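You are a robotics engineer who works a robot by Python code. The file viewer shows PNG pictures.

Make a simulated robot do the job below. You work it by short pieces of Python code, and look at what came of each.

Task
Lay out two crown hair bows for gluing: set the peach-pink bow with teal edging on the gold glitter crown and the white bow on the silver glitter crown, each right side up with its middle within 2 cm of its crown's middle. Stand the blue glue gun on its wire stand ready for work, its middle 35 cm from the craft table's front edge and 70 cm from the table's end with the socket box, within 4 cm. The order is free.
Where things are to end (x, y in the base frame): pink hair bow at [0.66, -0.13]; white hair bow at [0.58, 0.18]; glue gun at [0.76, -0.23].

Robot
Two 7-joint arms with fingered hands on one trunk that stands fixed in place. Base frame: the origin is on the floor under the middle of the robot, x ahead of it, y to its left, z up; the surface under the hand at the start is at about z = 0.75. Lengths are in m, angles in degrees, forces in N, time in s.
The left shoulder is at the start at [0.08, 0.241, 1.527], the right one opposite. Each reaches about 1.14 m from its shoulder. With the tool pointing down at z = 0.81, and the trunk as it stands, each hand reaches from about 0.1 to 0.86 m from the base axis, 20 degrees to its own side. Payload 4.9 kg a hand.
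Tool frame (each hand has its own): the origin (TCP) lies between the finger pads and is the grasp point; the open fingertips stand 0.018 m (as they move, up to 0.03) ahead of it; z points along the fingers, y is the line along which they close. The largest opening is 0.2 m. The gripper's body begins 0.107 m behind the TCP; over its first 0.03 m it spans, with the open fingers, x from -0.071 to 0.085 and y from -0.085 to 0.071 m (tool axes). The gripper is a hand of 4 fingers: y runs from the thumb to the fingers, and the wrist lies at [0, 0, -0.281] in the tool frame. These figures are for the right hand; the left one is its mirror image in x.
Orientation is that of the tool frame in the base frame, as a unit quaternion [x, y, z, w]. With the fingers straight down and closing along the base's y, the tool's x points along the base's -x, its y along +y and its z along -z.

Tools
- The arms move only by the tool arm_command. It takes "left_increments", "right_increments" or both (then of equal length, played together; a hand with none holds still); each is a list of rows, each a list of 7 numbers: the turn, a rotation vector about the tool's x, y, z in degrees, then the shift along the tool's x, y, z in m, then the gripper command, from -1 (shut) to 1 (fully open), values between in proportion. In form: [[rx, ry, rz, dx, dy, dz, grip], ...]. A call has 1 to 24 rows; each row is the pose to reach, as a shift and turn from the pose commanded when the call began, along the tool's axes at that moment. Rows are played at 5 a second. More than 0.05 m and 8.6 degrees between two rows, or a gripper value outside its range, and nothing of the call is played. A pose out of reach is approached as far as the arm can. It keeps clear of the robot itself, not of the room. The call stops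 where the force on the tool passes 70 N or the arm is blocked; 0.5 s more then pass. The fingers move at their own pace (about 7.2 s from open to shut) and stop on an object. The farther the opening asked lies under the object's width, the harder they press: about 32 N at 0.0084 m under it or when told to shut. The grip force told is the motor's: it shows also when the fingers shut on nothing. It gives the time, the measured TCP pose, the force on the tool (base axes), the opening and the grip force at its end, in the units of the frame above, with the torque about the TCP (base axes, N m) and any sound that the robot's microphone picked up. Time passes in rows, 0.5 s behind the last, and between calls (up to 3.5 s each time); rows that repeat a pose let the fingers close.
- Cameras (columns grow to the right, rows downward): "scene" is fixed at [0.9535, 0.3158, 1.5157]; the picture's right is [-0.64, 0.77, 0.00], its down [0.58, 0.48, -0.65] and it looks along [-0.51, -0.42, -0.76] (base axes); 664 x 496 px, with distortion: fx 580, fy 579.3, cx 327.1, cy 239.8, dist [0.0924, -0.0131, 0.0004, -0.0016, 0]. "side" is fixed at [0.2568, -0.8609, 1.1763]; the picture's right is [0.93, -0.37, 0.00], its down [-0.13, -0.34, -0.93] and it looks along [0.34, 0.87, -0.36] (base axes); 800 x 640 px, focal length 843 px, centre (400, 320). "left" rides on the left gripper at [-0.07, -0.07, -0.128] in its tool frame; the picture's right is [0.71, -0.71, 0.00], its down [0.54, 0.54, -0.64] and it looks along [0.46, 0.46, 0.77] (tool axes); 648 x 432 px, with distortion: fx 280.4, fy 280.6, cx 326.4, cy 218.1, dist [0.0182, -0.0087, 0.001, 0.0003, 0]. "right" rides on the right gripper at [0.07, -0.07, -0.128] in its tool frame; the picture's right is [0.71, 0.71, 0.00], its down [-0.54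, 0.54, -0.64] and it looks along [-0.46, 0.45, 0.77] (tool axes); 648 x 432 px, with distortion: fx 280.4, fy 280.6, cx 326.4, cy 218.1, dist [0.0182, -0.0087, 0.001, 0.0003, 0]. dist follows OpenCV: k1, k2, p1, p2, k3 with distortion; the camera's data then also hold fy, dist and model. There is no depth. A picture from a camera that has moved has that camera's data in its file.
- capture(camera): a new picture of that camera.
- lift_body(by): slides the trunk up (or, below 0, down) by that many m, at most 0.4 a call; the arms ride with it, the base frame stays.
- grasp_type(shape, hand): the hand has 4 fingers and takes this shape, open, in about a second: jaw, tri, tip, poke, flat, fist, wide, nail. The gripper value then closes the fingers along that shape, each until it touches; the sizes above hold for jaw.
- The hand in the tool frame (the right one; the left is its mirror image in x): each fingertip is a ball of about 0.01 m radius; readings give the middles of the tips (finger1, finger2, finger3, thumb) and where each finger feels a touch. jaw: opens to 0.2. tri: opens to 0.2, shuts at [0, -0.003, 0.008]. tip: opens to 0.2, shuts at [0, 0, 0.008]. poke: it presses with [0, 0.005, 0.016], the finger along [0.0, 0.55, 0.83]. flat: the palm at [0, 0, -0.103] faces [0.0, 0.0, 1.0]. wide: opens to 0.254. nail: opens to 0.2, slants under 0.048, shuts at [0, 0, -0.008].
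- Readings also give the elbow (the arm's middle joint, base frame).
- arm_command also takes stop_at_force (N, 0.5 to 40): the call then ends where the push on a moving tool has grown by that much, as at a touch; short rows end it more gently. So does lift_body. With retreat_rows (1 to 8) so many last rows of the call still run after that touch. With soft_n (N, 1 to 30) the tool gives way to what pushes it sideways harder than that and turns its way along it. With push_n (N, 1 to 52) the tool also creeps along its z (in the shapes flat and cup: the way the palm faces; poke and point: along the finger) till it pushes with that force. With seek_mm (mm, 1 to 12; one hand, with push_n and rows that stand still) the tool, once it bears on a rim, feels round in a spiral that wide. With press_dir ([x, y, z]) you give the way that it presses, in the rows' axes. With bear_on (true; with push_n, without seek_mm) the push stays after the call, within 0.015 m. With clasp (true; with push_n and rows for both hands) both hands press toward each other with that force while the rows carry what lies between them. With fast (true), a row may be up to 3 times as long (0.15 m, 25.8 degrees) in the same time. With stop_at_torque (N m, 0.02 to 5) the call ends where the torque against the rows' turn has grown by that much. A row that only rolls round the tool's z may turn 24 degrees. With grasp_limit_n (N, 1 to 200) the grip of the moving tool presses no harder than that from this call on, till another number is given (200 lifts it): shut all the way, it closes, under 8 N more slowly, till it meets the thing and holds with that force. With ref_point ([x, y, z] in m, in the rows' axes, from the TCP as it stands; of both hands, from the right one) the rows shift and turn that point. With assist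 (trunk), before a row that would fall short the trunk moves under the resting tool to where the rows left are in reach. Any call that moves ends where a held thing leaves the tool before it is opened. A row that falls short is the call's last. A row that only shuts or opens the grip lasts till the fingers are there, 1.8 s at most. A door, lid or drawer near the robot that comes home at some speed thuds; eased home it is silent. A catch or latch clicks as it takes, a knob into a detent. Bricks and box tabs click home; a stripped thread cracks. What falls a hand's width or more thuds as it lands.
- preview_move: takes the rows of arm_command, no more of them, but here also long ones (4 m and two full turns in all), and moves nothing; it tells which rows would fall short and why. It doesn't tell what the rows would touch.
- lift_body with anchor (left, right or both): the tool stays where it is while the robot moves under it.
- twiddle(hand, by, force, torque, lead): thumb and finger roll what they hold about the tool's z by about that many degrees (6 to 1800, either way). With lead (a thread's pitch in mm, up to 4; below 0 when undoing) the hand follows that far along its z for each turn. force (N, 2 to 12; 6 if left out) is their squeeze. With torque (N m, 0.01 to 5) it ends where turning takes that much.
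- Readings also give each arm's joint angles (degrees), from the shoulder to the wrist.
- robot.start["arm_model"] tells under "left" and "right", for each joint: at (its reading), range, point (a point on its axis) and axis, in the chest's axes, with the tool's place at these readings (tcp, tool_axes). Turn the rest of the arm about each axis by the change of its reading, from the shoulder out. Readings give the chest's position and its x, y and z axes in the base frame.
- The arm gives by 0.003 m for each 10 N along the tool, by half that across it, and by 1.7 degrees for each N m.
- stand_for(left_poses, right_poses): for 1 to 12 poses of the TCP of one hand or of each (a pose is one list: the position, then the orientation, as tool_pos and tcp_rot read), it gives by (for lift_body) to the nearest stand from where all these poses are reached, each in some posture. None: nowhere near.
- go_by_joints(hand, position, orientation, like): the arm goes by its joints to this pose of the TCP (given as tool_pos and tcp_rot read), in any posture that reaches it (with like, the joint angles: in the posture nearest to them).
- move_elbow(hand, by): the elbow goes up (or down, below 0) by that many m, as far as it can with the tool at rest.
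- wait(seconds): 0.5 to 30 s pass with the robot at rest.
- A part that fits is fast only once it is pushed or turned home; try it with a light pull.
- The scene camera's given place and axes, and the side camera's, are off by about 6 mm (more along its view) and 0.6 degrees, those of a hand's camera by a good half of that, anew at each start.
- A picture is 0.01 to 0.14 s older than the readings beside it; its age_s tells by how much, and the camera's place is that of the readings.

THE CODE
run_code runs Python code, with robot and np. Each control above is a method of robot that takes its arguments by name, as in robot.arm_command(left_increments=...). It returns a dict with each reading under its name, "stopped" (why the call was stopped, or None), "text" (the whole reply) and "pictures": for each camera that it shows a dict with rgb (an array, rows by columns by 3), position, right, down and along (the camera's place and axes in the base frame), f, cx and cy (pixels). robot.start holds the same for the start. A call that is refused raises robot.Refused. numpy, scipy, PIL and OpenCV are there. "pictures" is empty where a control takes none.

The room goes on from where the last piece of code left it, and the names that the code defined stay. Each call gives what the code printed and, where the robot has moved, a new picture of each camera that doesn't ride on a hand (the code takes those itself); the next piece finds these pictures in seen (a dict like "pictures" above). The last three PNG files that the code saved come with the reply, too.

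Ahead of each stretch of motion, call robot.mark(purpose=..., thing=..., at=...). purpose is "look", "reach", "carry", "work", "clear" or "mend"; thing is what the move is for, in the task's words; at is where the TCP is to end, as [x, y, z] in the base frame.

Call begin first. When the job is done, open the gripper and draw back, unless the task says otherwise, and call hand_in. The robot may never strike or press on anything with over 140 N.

Request:
begin()

```text
The code runs in /workdir/runs/start0.
t: 0.0
left_tool_pos: [0.5769, 0.1085, 0.9504]
left_tcp_rot: [0.0, 1.0, 0.0, 0.0]
left_force: [-0.2, -0.4, 0.0]
left_wrist_torque: [0.0, 0.03, 0.0]
left_grip_width: 0.1999
left_finger_force: 0.1
left_shape: jaw
left_fingertips: [[-0.1101, 0.0, 0.008], [0.0003, 0.1095, 0.0084], [0.1097, 0.0, 0.0079], [0.0002, -0.11, 0.0085]]
left_joint angles: [-11.3, 10.2, -4.0, 105.3, 0.7, -115.3, 105.6]
left_elbow: [0.197, 0.2138, 1.0939]
right_tool_pos: [0.563, -0.3407, 0.9298]
right_tcp_rot: [0.0, 1.0, 0.0, -0.001]
right_force: [0.5, -0.7, -0.1]
right_wrist_torque: [0.0, 0.01, 0.01]
right_grip_width: 0.2002
right_finger_force: 0.1
right_shape: jaw
right_fingertips: [[0.1094, 0.0004, 0.0089], [0.0001, 0.1097, 0.0075], [-0.1093, 0.0003, 0.008], [0.0001, -0.1094, 0.0083]]
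right_joint angles: [8.4, 6.8, 3.6, 106.5, -0.4, -113.2, -102.1]
right_elbow: [0.1762, -0.2562, 1.0877]
trunk travel left (down, up): [-0.545, 0.295]
chest position: [0.0051, -0.0018, 1.5271]
chest axes: [[1.0, -0.0002, -0.0033], [0.0002, 1.0, 0.0006], [0.0033, -0.0006, 1.0]]
at 0 s; pictures: scene, side
```

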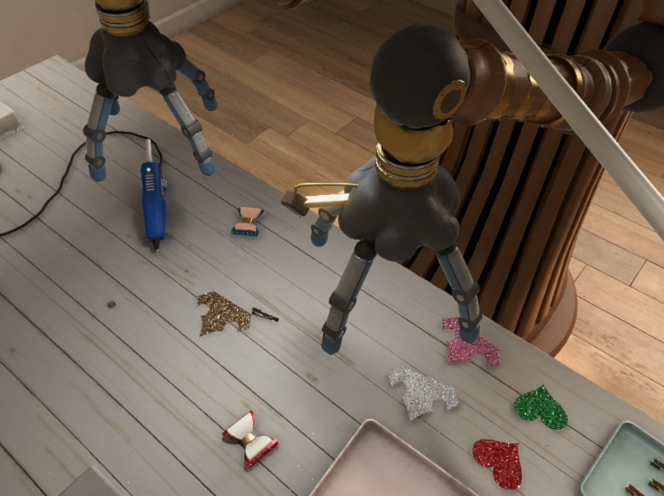

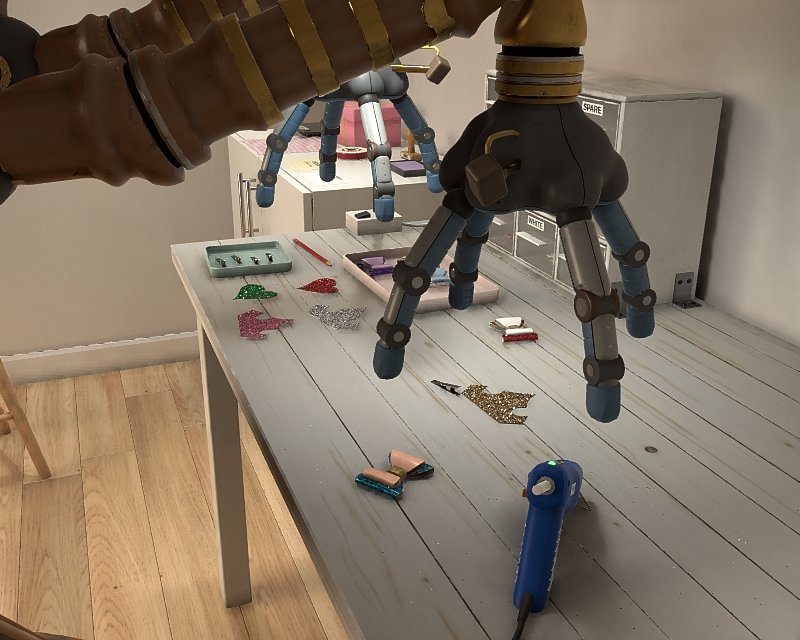

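```python
import cv2, os
from PIL import Image
print(robot.start.keys())
P={}
for c in ['scene','side','left','right']:
    r=robot.capture(camera=c)
    P[c]=r['pictures'][c]
    print(c,{k:v for k,v in P[c].items() if k!='rgb'})
    Image.fromarray(P[c]['rgb']).save(f'{c}0.png')
def crop(p,x0,y0,x1,y1,s,name):
    im=Image.fromarray(p['rgb'][y0:y1,x0:x1]).resize(((x1-x0)*s,(y1-y0)*s),Image.BICUBIC)
    im.save(name)
print(robot.start['arm_model'])
crop(P['left'],0,0,648,432,2,'l.png')
crop(P['right'],0,0,648,432,2,'r.png')
crop(P['scene'],0,0,664,496,2,'s.png')
print(os.getcwd())
```

```text
dict_keys(['stopped', 'text', 't', 'left_tool_pos', 'left_tcp_rot', 'left_force', 'left_wrist_torque', 'left_grip_width', 'left_finger_force', 'left_shape', 'left_fingertips', 'left_joint angles', 'left_elbow', 'right_tool_pos', 'right_tcp_rot', 'right_force', 'right_wrist_torque', 'right_grip_width', 'right_finger_force', 'right_shape', 'right_fingertips', 'right_joint angles', 'right_elbow', 'trunk travel left (down, up)', 'chest position', 'chest axes', 'pictures', 'arm_model'])
scene {'position': array([0.9535, 0.3158, 1.5157]), 'right': array([-0.6355,  0.7721,  0.    ]), 'down': array([ 0.5836,  0.4803, -0.6548]), 'along': array([-0.5056, -0.4161, -0.7558]), 'f': 580.0, 'cx': 327.1, 'cy': 239.8, 'fy': 579.3, 'dist': array([ 0.0924, -0.0131,  0.0004, -0.0016,  0.    ]), 'model': 'radial', 'age_s': 0.131}
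side {'position': array([ 0.2568, -0.8609,  1.1763]), 'right': array([ 0.9307, -0.3657,  0.    ]), 'down': array([-0.1333, -0.3394, -0.9311]), 'along': array([ 0.3405,  0.8667, -0.3646]), 'f': 843.4, 'cx': 400.0, 'cy': 320.0, 'age_s': 0.11}
left {'position': array([0.6477, 0.0392, 1.0788]), 'right': array([-0.7077, -0.7065,  0.0014]), 'down': array([-0.5402,  0.5426,  0.6433]), 'along': array([-0.4551,  0.4545, -0.7657]), 'f': 280.4, 'cx': 326.4, 'cy': 218.1, 'fy': 280.6, 'dist': array([ 0.0182, -0.0087,  0.001 ,  0.0003,  0.    ]), 'model': 'radial', 'age_s': 0.11}
right {'position': array([ 0.4925, -0.4105,  1.0574]), 'right': array([-0.7057,  0.7085,  0.0018]), 'down': array([0.5434, 0.5396, 0.6432]), 'along': array([ 0.4548,  0.4549, -0.7657]), 'f': 280.4, 'cx': 326.4, 'cy': 218.1, 'fy': 280.6, 'dist': array([ 0.0182, -0.0087,  0.001 ,  0.0003,  0.    ]), 'model': 'radial', 'age_s': 0.12}
{'left': {'at': [-11.33, 10.21, -3.98, 105.27, 0.74, -115.32, 105.56], 'range': [[-107.0, 107.0], [-66.0, 124.0], [-147.0, 147.0], [2.0, 147.0], [-164.0, 164.0], [-115.0, 115.0], [-172.0, 172.0]], 'point': [[0.0746, 0.242, 0.1106], [0.075, 0.2419, 0.0002], [0.0987, 0.2371, -0.1317], [0.1934, 0.2152, -0.4321], [0.3255, 0.179, -0.4123], [0.5692, 0.1109, -0.2908], [0.5696, 0.1109, -0.3608]], 'axis': [[-0.0033, 0.0006, 1.0], [-0.1965, -0.9805, 0.0], [-0.1771, 0.0355, 0.9836], [-0.263, -0.9647, -0.0126], [-0.8683, 0.2424, -0.4328], [-0.2685, -0.9633, -0.0009], [-0.0058, 0.0007, 1.0]], 'slides': [False, False, False, False, False, False, False], 'tcp': [0.5709, 0.1107, -0.5715], 'tool_axes': [[-1.0, 0.0002, -0.0058], [0.0003, 1.0, -0.0007], [0.0058, -0.0007, -1.0]]}, 'right': {'at': [8.41, 6.81, 3.56, 106.49, -0.43, -113.16, -102.1], 'range': [[-107.0, 107.0], [-66.0, 124.0], [-147.0, 147.0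], [2.0, 147.0], [-164.0, 164.0], [-115.0, 115.0], [-172.0, 172.0]], 'point': [[0.0746, -0.2399, 0.1109], [0.075, -0.24, 0.0005], [0.0911, -0.2424, -0.1326], [0.169, -0.2566, -0.4383], [0.3037, -0.2852, -0.4236], [0.5554, -0.3393, -0.3118], [0.5558, -0.3393, -0.3818]], 'axis': [[0.0033, -0.0006, -1.0], [-0.1463, -0.9892, 0.0001], [0.1205, -0.018, -0.9926], [-0.207, -0.9783, -0.0074], [0.8967, -0.1927, 0.3984], [-0.2099, -0.9777, -0.0006], [0.0056, -0.0006, -1.0]], 'slides': [False, False, False, False, False, False, False], 'tcp': [0.557, -0.3394, -0.5925], 'tool_axes': [[-1.0, 0.0002, -0.0056], [0.0002, 1.0, -0.0006], [0.0056, -0.0006, -1.0]]}}
/workdir/runs/start0
at 0 s; pictures: l.png, r.png, s.png
```

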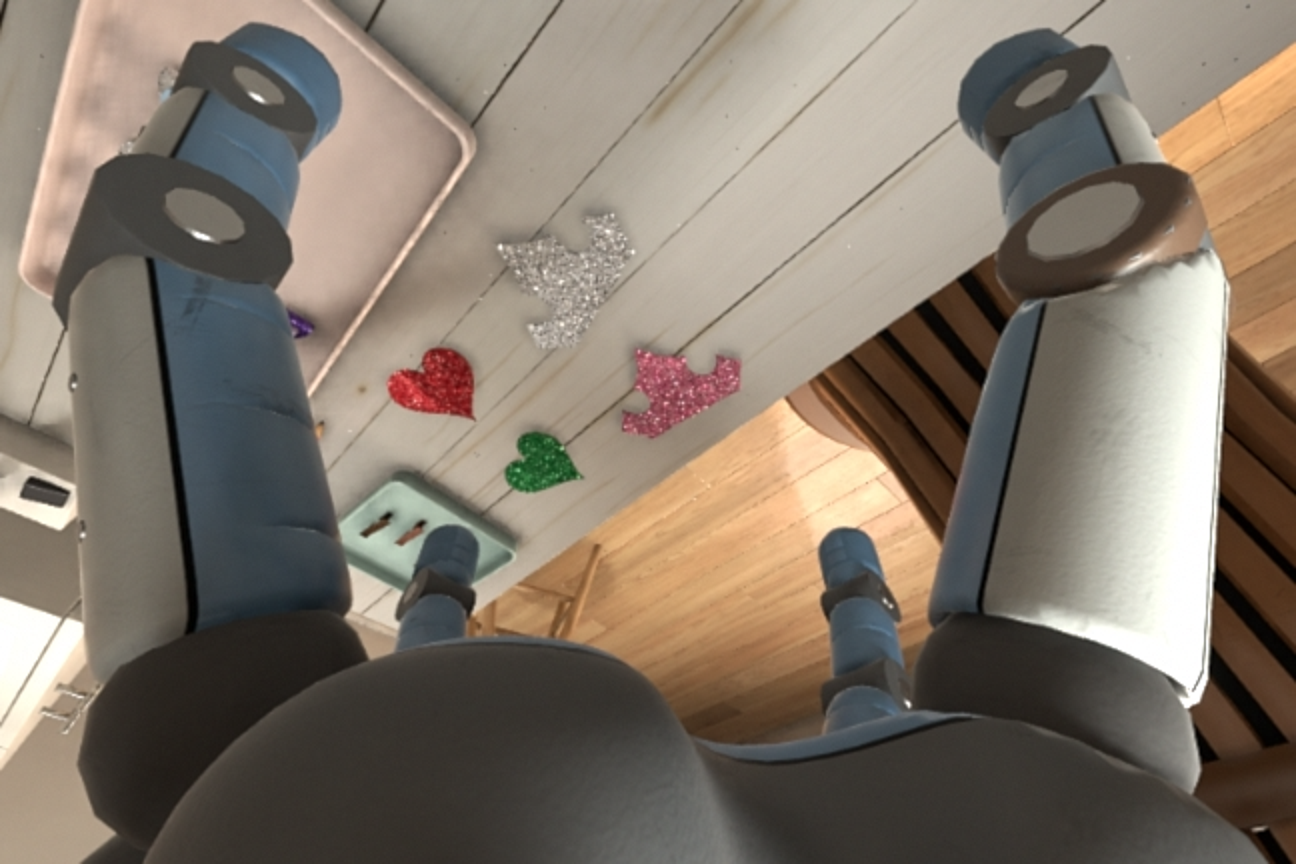

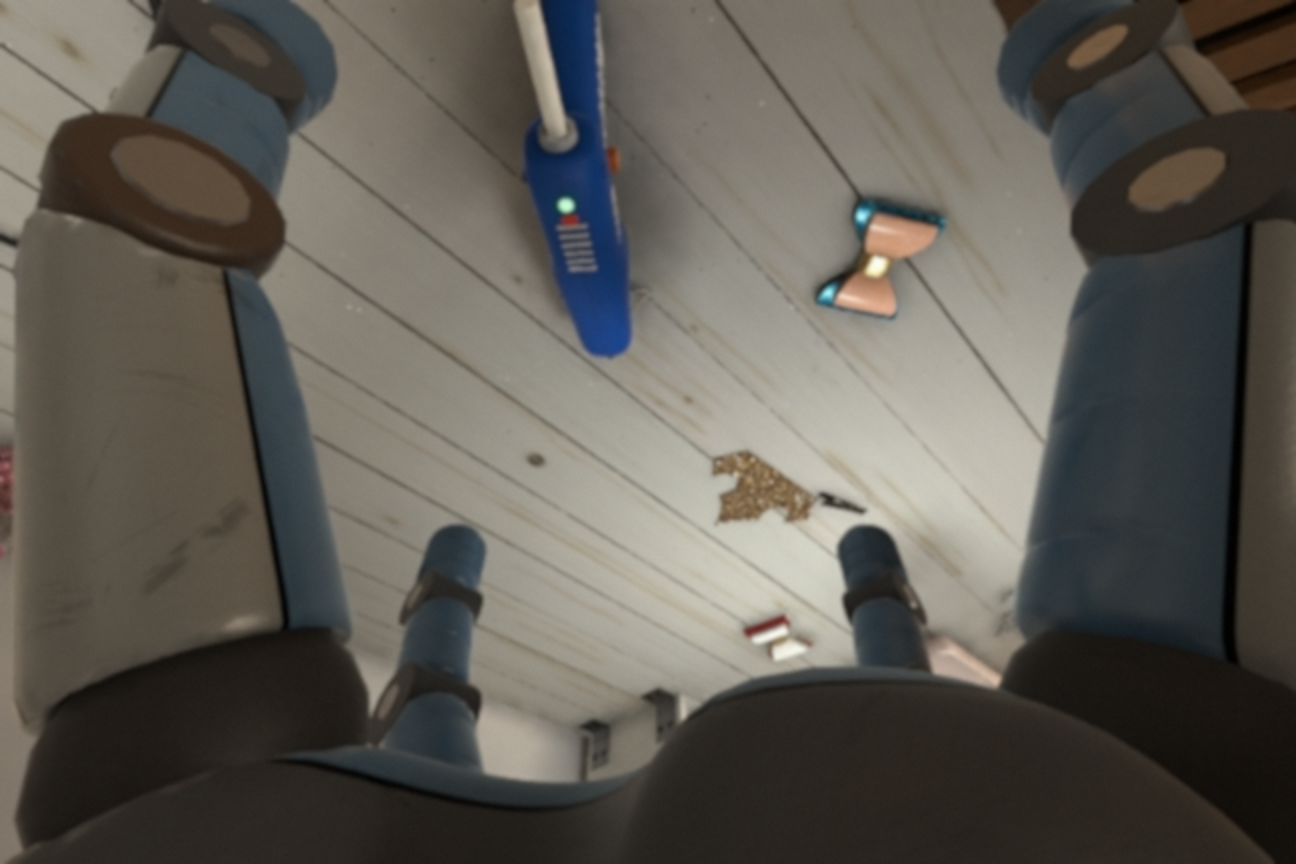

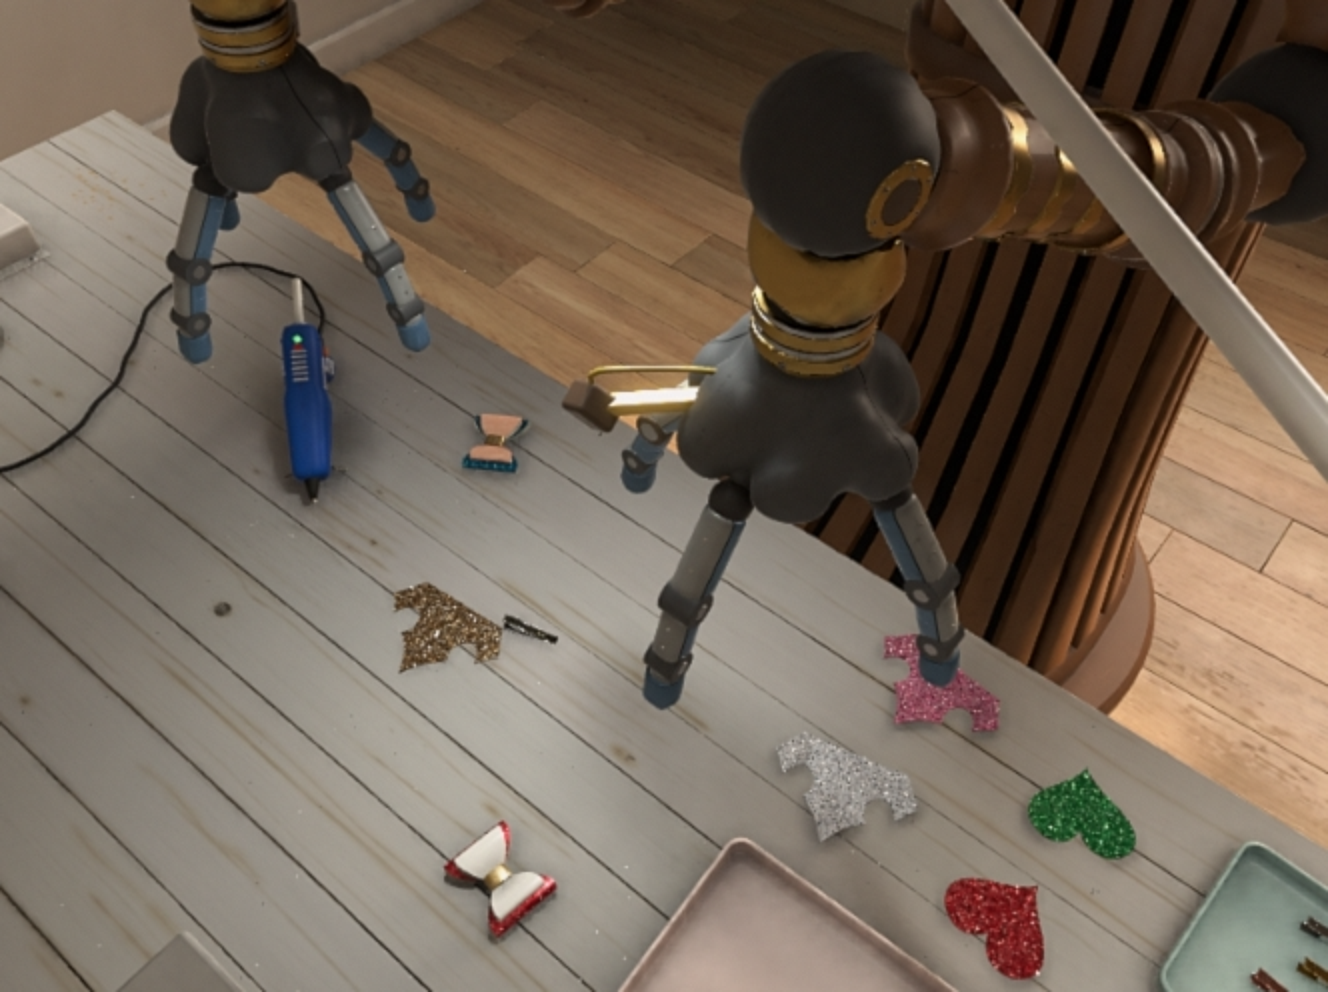

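```python
from scipy.spatial.transform import Rotation as Rot
def Kd(p):
    K=np.array([[p['f'],0,p['cx']],[0,p.get('fy',p['f']),p['cy']],[0,0,1.]])
    return K,np.array(p.get('dist',np.zeros(5)),float)
def Rc(p): return np.array([p['right'],p['down'],p['along']],float)
def ray(p,u,v):
    K,d=Kd(p)
    n=cv2.undistortPoints(np.array([[[u,v]]],float),K,d)[0,0]
    r=Rc(p).T@np.array([n[0],n[1],1.]); return np.array(p['position']),r/np.linalg.norm(r)
def onz(p,u,v,z=0.75):
    o,r=ray(p,u,v); return o+r*(z-o[2])/r[2]
def proj(p,X):
    K,d=Kd(p); X=np.atleast_2d(np.array(X,float))
    c=(X-np.array(p['position']))@Rc(p).T
    return cv2.projectPoints(c,np.zeros(3),np.zeros(3),K,d)[0][:,0,:]
def tri(obs):
    A=np.zeros((3,3));b=np.zeros(3);rs=[]
    for p,u,v in obs:
        o,r=ray(p,u,v);M=np.eye(3)-np.outer(r,r);A+=M;b+=M@o;rs.append((o,M))
    X=np.linalg.solve(A,b)
    return X.round(4),[round(float(np.linalg.norm(M@(X-o))),4) for o,M in rs]
from PIL import ImageDraw
def crop(p,x0,y0,x1,y1,s,name=None,step=10,pts=None):
    im=Image.fromarray(p['rgb'][y0:y1,x0:x1]).resize(((x1-x0)*s,(y1-y0)*s),Image.BICUBIC)
    d=ImageDraw.Draw(im)
    for x in range((x0//step+1)*step,x1,step):
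        X=(x-x0+0.5)*s; d.line([X,0,X,6],fill=(255,255,0)); d.text((X-8,7),str(x),fill=(255,255,0))
    for y in range((y0//step+1)*step,y1,step):
        Y=(y-y0+0.5)*s; d.line([0,Y,6,Y],fill=(255,255,0)); d.text((8,Y-5),str(y),fill=(255,255,0))
    if pts is not None:
        for u,v in pts:
            X=(u-x0+.5)*s;Y=(v-y0+.5)*s
            d.ellipse([X-2,Y-2,X+2,Y+2],fill=(255,0,255))
    if name: im.save(name)
    return im
np.set_printoptions(precision=4,suppress=True)
crop(P['side'],470,440,630,640,6,'a.png')
crop(P['scene'],110,120,200,270,8,'b.png')
crop(P['right'],230,0,360,200,6,'c.png')
```

```text
at 0 s; pictures: a.png, b.png, c.png
```

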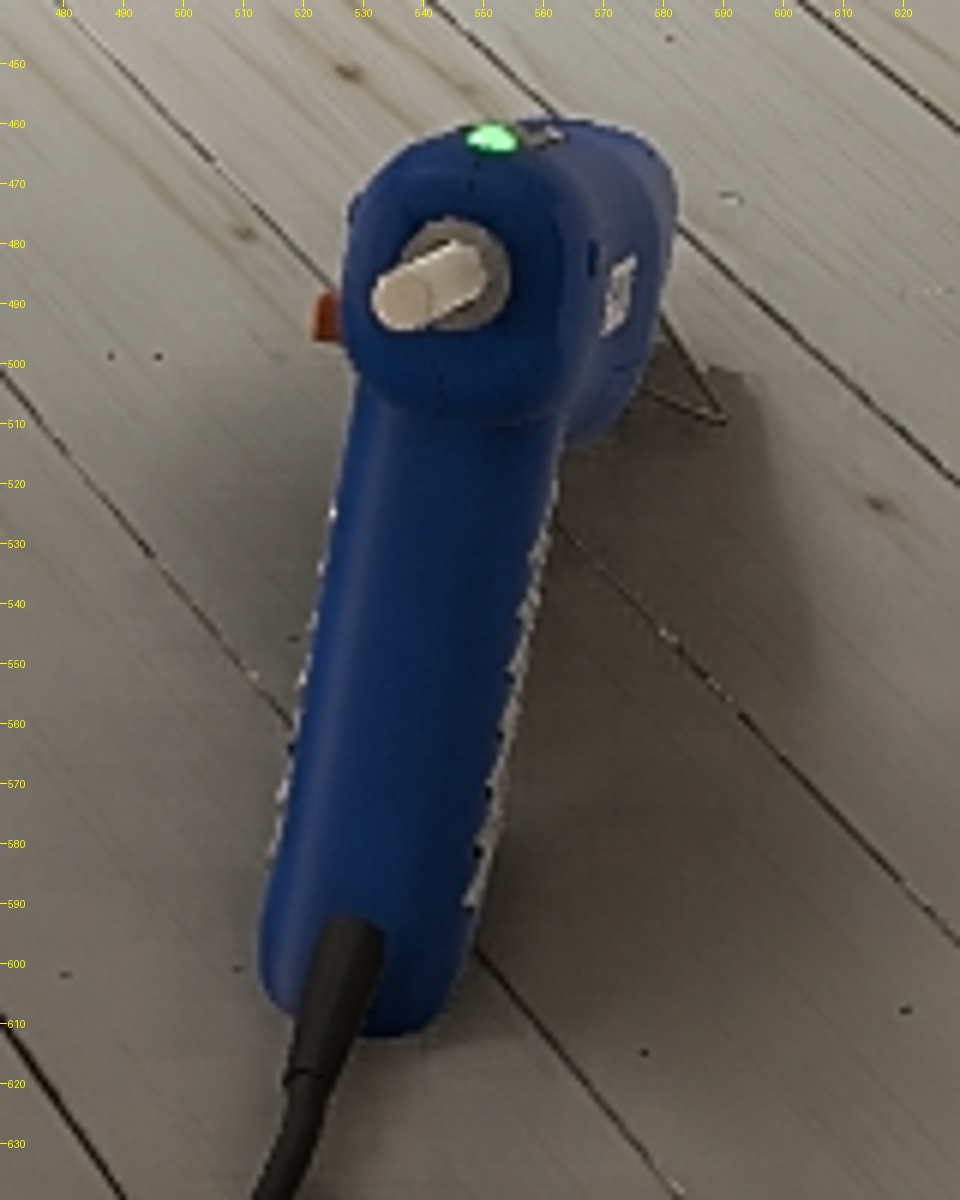

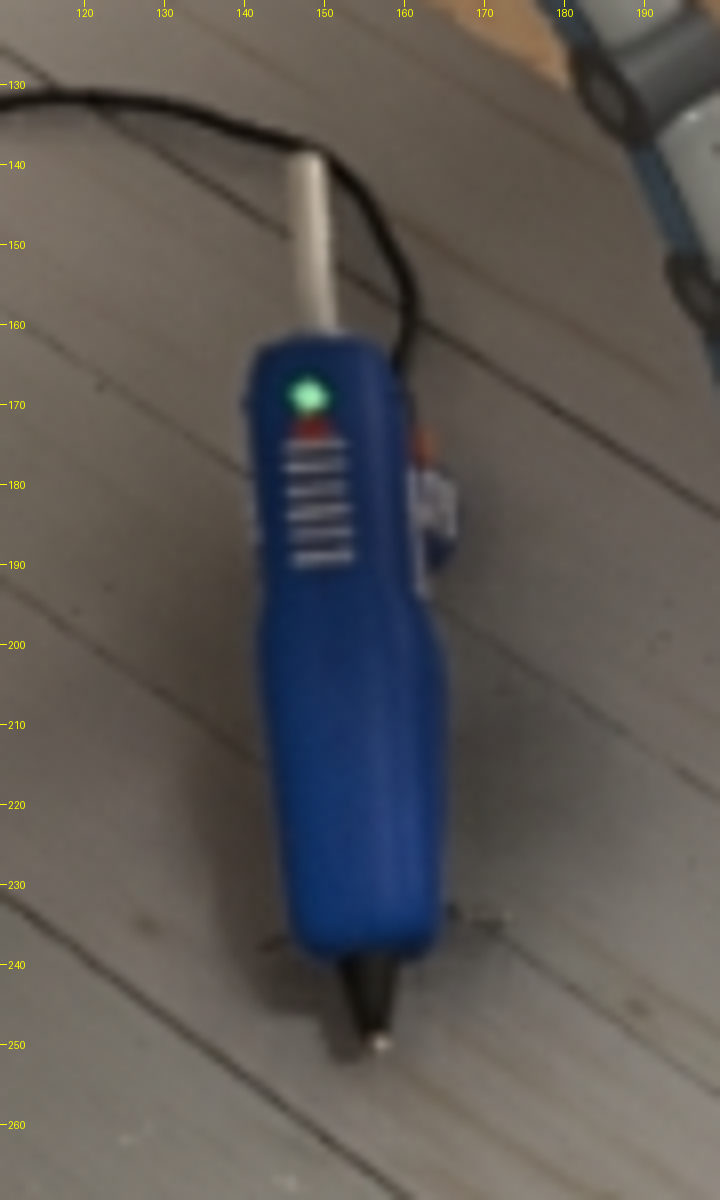

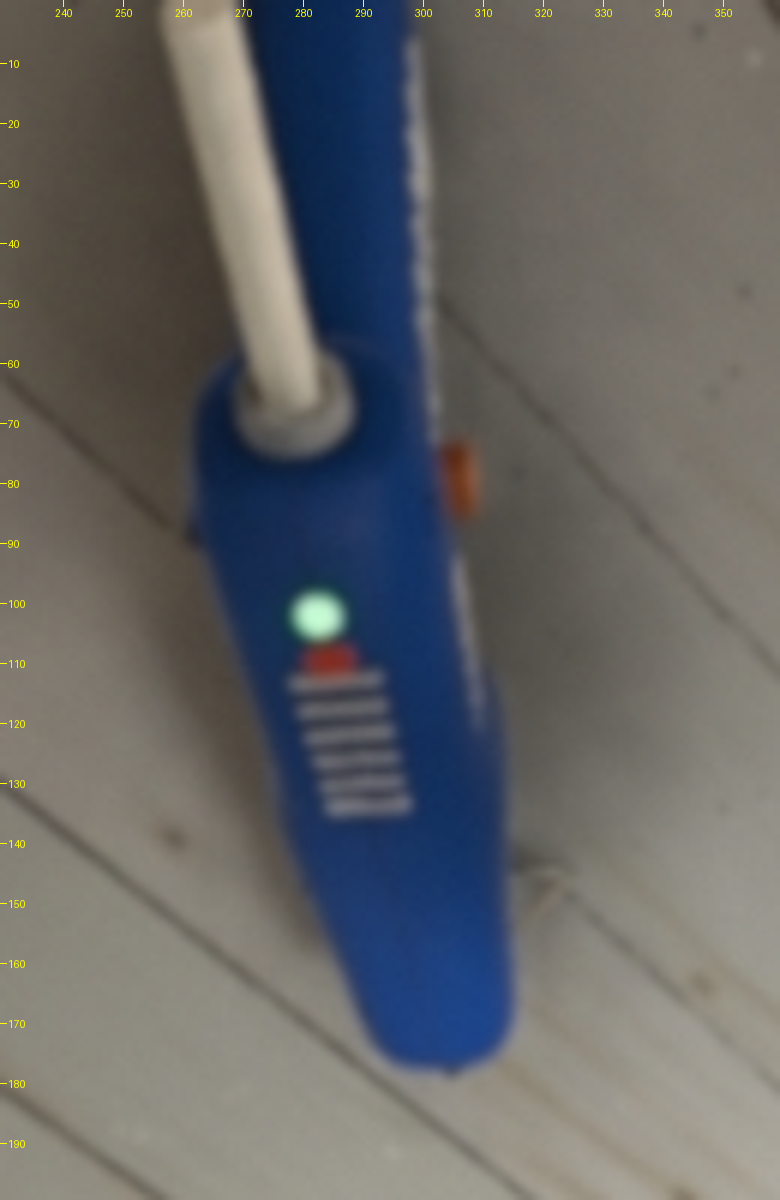

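```python
def sheet(ims,name,cols=None):
    W=sum(i.width for i in ims);H=max(i.height for i in ims)
    o=Image.new('RGB',(W,H));x=0
    for i in ims:o.paste(i,(x,0));x+=i.width
    o.save(name)
S,D,L,R=P['scene'],P['side'],P['left'],P['right']
sheet([crop(D,345,435,445,510,7),crop(S,220,195,275,245,10),crop(R,400,90,480,170,7)],'a.png')
sheet([crop(D,478,305,548,355,10),crop(S,212,402,288,478,8),crop(R,365,300,412,338,10)],'b.png')
sheet([crop(D,420,370,545,435,5),crop(S,187,280,290,345,6),crop(R,345,215,440,270,6)],'c.png')
```

```text
at 0 s; pictures: a.png, b.png, c.png
```

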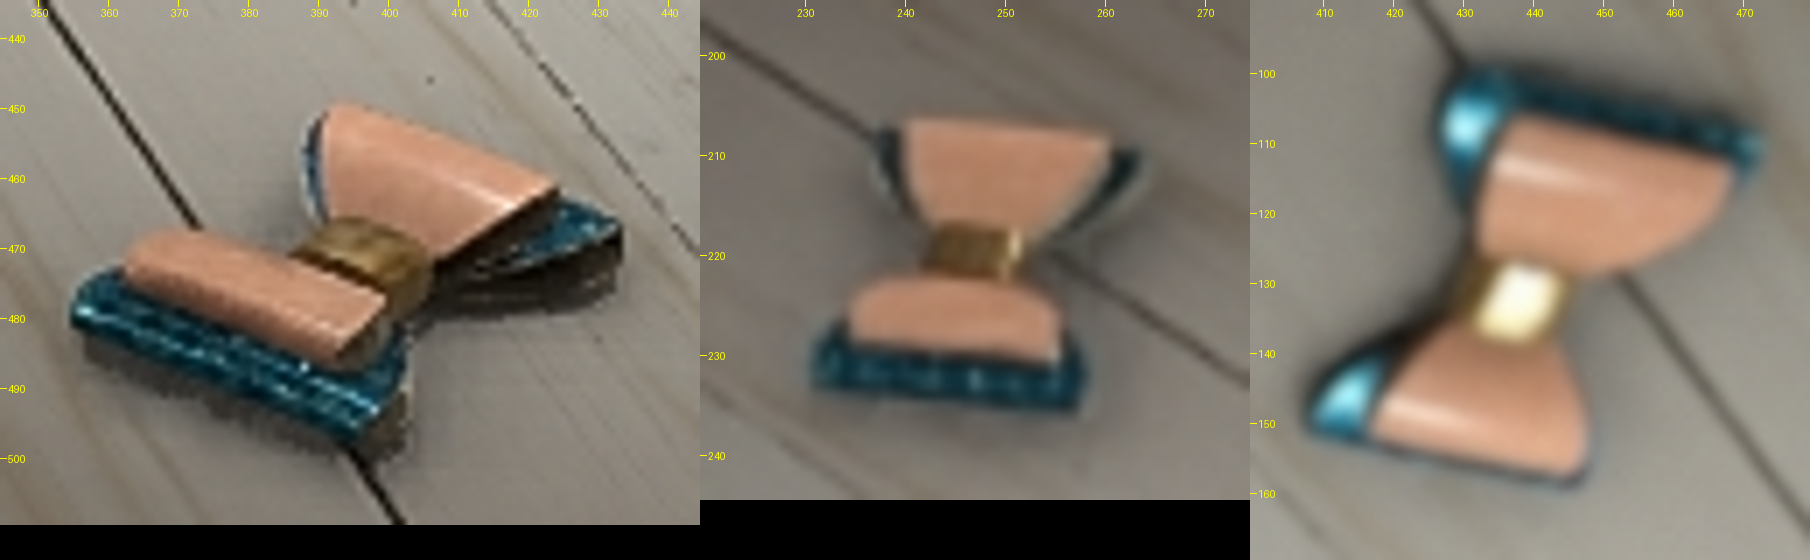

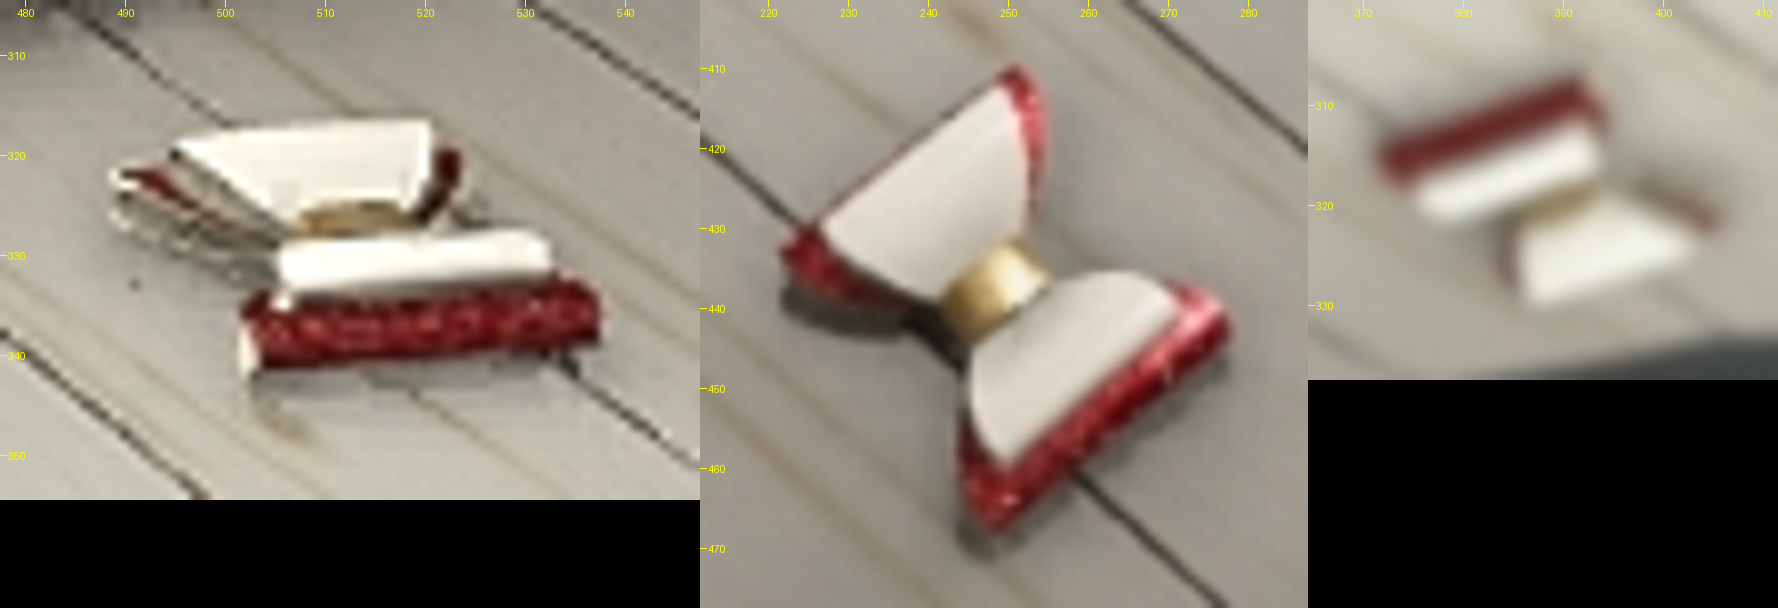

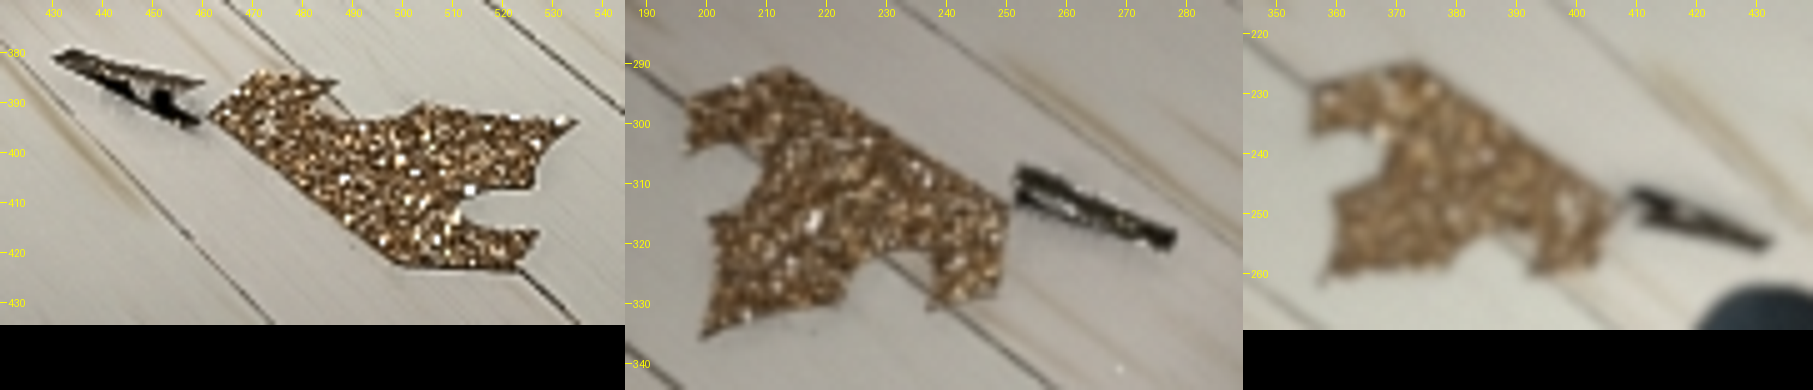

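```python
F={
'gold tip':[(D,535,393.7),(S,198.7,335.8),(R,357.5,261.5)],
'gold baseL':[(D,461,392.7),(S,250.6,314),(R,407.5,248.7)],
'gold baseR':[(D,499.5,422.7),(S,212.7,290.3),(R,373,224.3)],
'gold R2':[(D,523,423.7),(S,196.3,296),(R,355.7,229)],
'gold Rtip':[(D,527.3,415.7),(S,196.3,305.4),(R,355.5,237.3)],
'gold Ltip':[(D,487.3,385.7),(S,236.5,331.3),(R,391.7,260.3)],
'pink knot':[(D,396,469.3),(S,246.8,219),(R,437,132.5)],
'white knot':[(D,513,326),(S,248,437.8),(R,389.3,320.5)],
'led':[(D,551.3,462.3),(S,148,169),(R,282.4,102)],
'stick end':[(D,536.3,489.5),(S,147.8,139.5),(R,263,0)],
'stick base':[(D,545.5,484.5),(R,277.5,65)],
'switch':[(D,522.7,492),(S,162.5,175),(R,307,79.5)],
'pinkA1':[(D,392,449.5),(S,255.3,230),(R,447.3,157)],
'pinkA2':[(D,424,461),(S,234.5,228.5),(R,416.5,151.5)],
'pinkB1':[(D,362.5,473),(S,260.5,208),(R,468.7,112.5)],
'pinkB2':[(D,393,485),(S,240,206.3),(R,436.7,106)],
}
for k,v in F.items(): print(k,tri(v),[onz(*o)[:2] for o in v] if 'gold' in k else '')
sheet([crop(D,225,270,375,345,5),crop(S,380,310,575,495,4),crop(L,185,95,380,255,4)],'a.png')
sheet([crop(D,635,435,665,465,10),crop(S,96,290,126,320,10),crop(R,253,215,283,245,10)],'b.png')
```

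```text
gold tip (array([ 0.709 , -0.1283,  0.7533]), [0.0032, 0.0069, 0.0054]) [array([ 0.7136, -0.1167]), array([ 0.714 , -0.1335]), array([ 0.705 , -0.1259])]
gold baseL (array([ 0.6324, -0.0964,  0.7539]), [0.003, 0.0058, 0.0042]) [array([ 0.6366, -0.0837]), array([ 0.6364, -0.1004]), array([ 0.6297, -0.093 ])]
gold baseR (array([ 0.6387, -0.1748,  0.7544]), [0.0023, 0.0057, 0.0049]) [array([ 0.6439, -0.1632]), array([ 0.6423, -0.1798]), array([ 0.6356, -0.1713])]
gold R2 (array([ 0.6621, -0.1857,  0.7544]), [0.003, 0.0068, 0.0046]) [array([ 0.666 , -0.1743]), array([ 0.6665, -0.1917]), array([ 0.6594, -0.1823])]
gold Rtip (array([ 0.6742, -0.1724,  0.7542]), [0.0032, 0.0067, 0.0051]) [array([ 0.6791, -0.1602]), array([ 0.6787, -0.1781]), array([ 0.6709, -0.1697])]
gold Ltip (array([ 0.6677, -0.0909,  0.7533]), [0.0032, 0.0063, 0.0053]) [array([ 0.6727, -0.0784]), array([ 0.6724, -0.0949]), array([ 0.6636, -0.0885])]
pink knot (array([ 0.4992, -0.2373,  0.7654]), [0.0022, 0.0043, 0.003]) 
white knot (array([0.7747, 0.0428, 0.7612]), [0.004, 0.0073, 0.0051]) 
led (array([ 0.568 , -0.3871,  0.8423]), [0.0021, 0.0064, 0.0046]) 
stick end (array([ 0.5273, -0.4325,  0.8559]), [0.0013, 0.0059, 0.0046]) 
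stick base (array([ 0.5495, -0.4036,  0.8378]), [0.0016, 0.0016]) 
switch (array([ 0.5483, -0.3815,  0.818 ]), [0.0022, 0.0063, 0.0042]) 
pinkA1 (array([ 0.5077, -0.2056,  0.7673]), [0.0023, 0.0062, 0.0045]) 
pinkA2 (array([ 0.5283, -0.2357,  0.7669]), [0.0025, 0.006, 0.0042]) 
pinkB1 (array([ 0.4662, -0.2356,  0.7684]), [0.0015, 0.0042, 0.0039]) 
pinkB2 (array([ 0.4857, -0.2653,  0.769 ]), [0.0019, 0.0055, 0.004])
at 0 s; pictures: b.png
```

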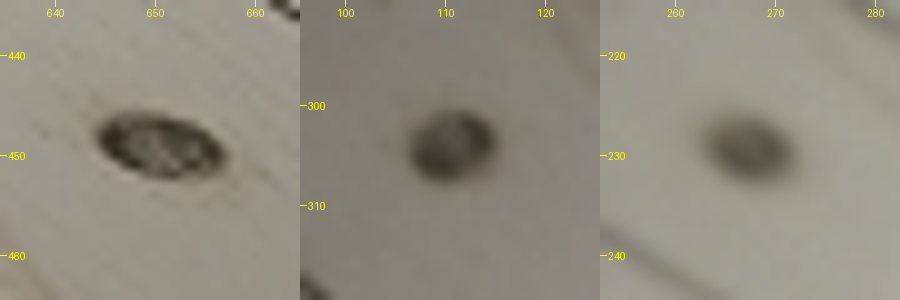

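View /workdir/runs/start0/a.png

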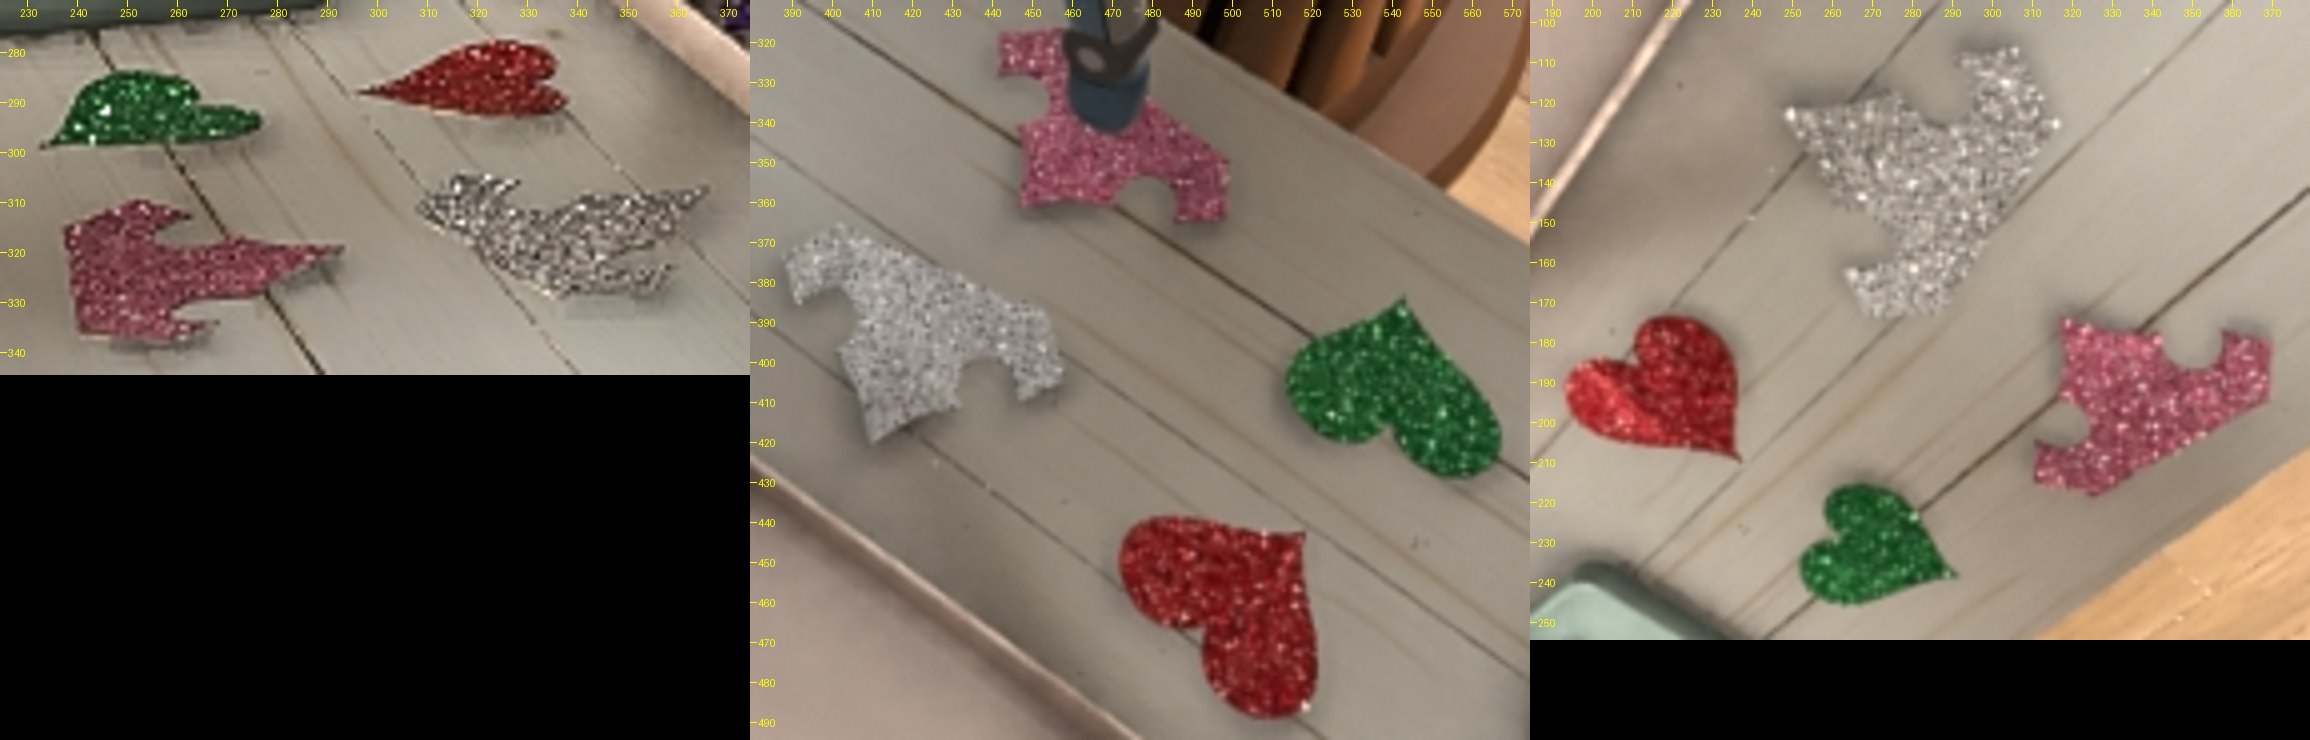

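```python
st=robot.start
def tips(r,h):
    Rm=Rot.from_quat(r[h+'_tcp_rot']).as_matrix()
    return np.array(r[h+'_tool_pos'])+np.array(r[h+'_fingertips'])@Rm.T
T=np.vstack([tips(st,'left'),tips(st,'right')])
print(T)
n=0
def save(im,tag='p'):
    global n; n+=1; im.save(f'{tag}{n}.png')
def sheet(ims,name=None):
    W=sum(i.width for i in ims);H=max(i.height for i in ims)
    o=Image.new('RGB',(W,H));x=0
    for i in ims:o.paste(i,(x,0));x+=i.width
    if name: save(o,name)
    return o
def vsheet(ims,name=None):
    W=max(i.width for i in ims);H=sum(i.height for i in ims)
    o=Image.new('RGB',(W,H));y=0
    for i in ims:o.paste(i,(0,y));y+=i.height
    if name: save(o,name)
    return o
for p,w,s in [(S,20,10),(D,28,7)]:
    uv=proj(p,T);print(uv)
    ims=[crop(p,int(u)-w,int(v)-w,int(u)+w,int(v)+w,s,pts=[(u,v)]) for u,v in uv]
    vsheet([sheet(ims[:4]),sheet(ims[4:])],'t')
```

```text
[[ 0.687   0.1085  0.9424]
 [ 0.5766  0.218   0.942 ]
 [ 0.4672  0.1085  0.9425]
 [ 0.5767 -0.0015  0.9419]
 [ 0.4536 -0.3403  0.9211]
 [ 0.5629 -0.231   0.9223]
 [ 0.6723 -0.3404  0.9216]
 [ 0.5629 -0.4501  0.9215]]
[[335.3429 346.6633]
 [471.1438 335.2502]
 [440.2931 233.7063]
 [322.8577 242.4235]
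 [213.7337 109.4979]
 [210.9236 171.7781]
 [103.5496 178.4198]
 [117.3765 113.7198]]
[[436.0963 187.3652]
 [327.6263 177.6277]
 [265.7664 202.1096]
 [385.1371 215.7698]
 [390.013  367.8466]
 [461.9055 299.459 ]
 [641.5844 326.3081]
 [605.2877 406.9342]]
at 0 s; pictures: t1.png, t2.png
```

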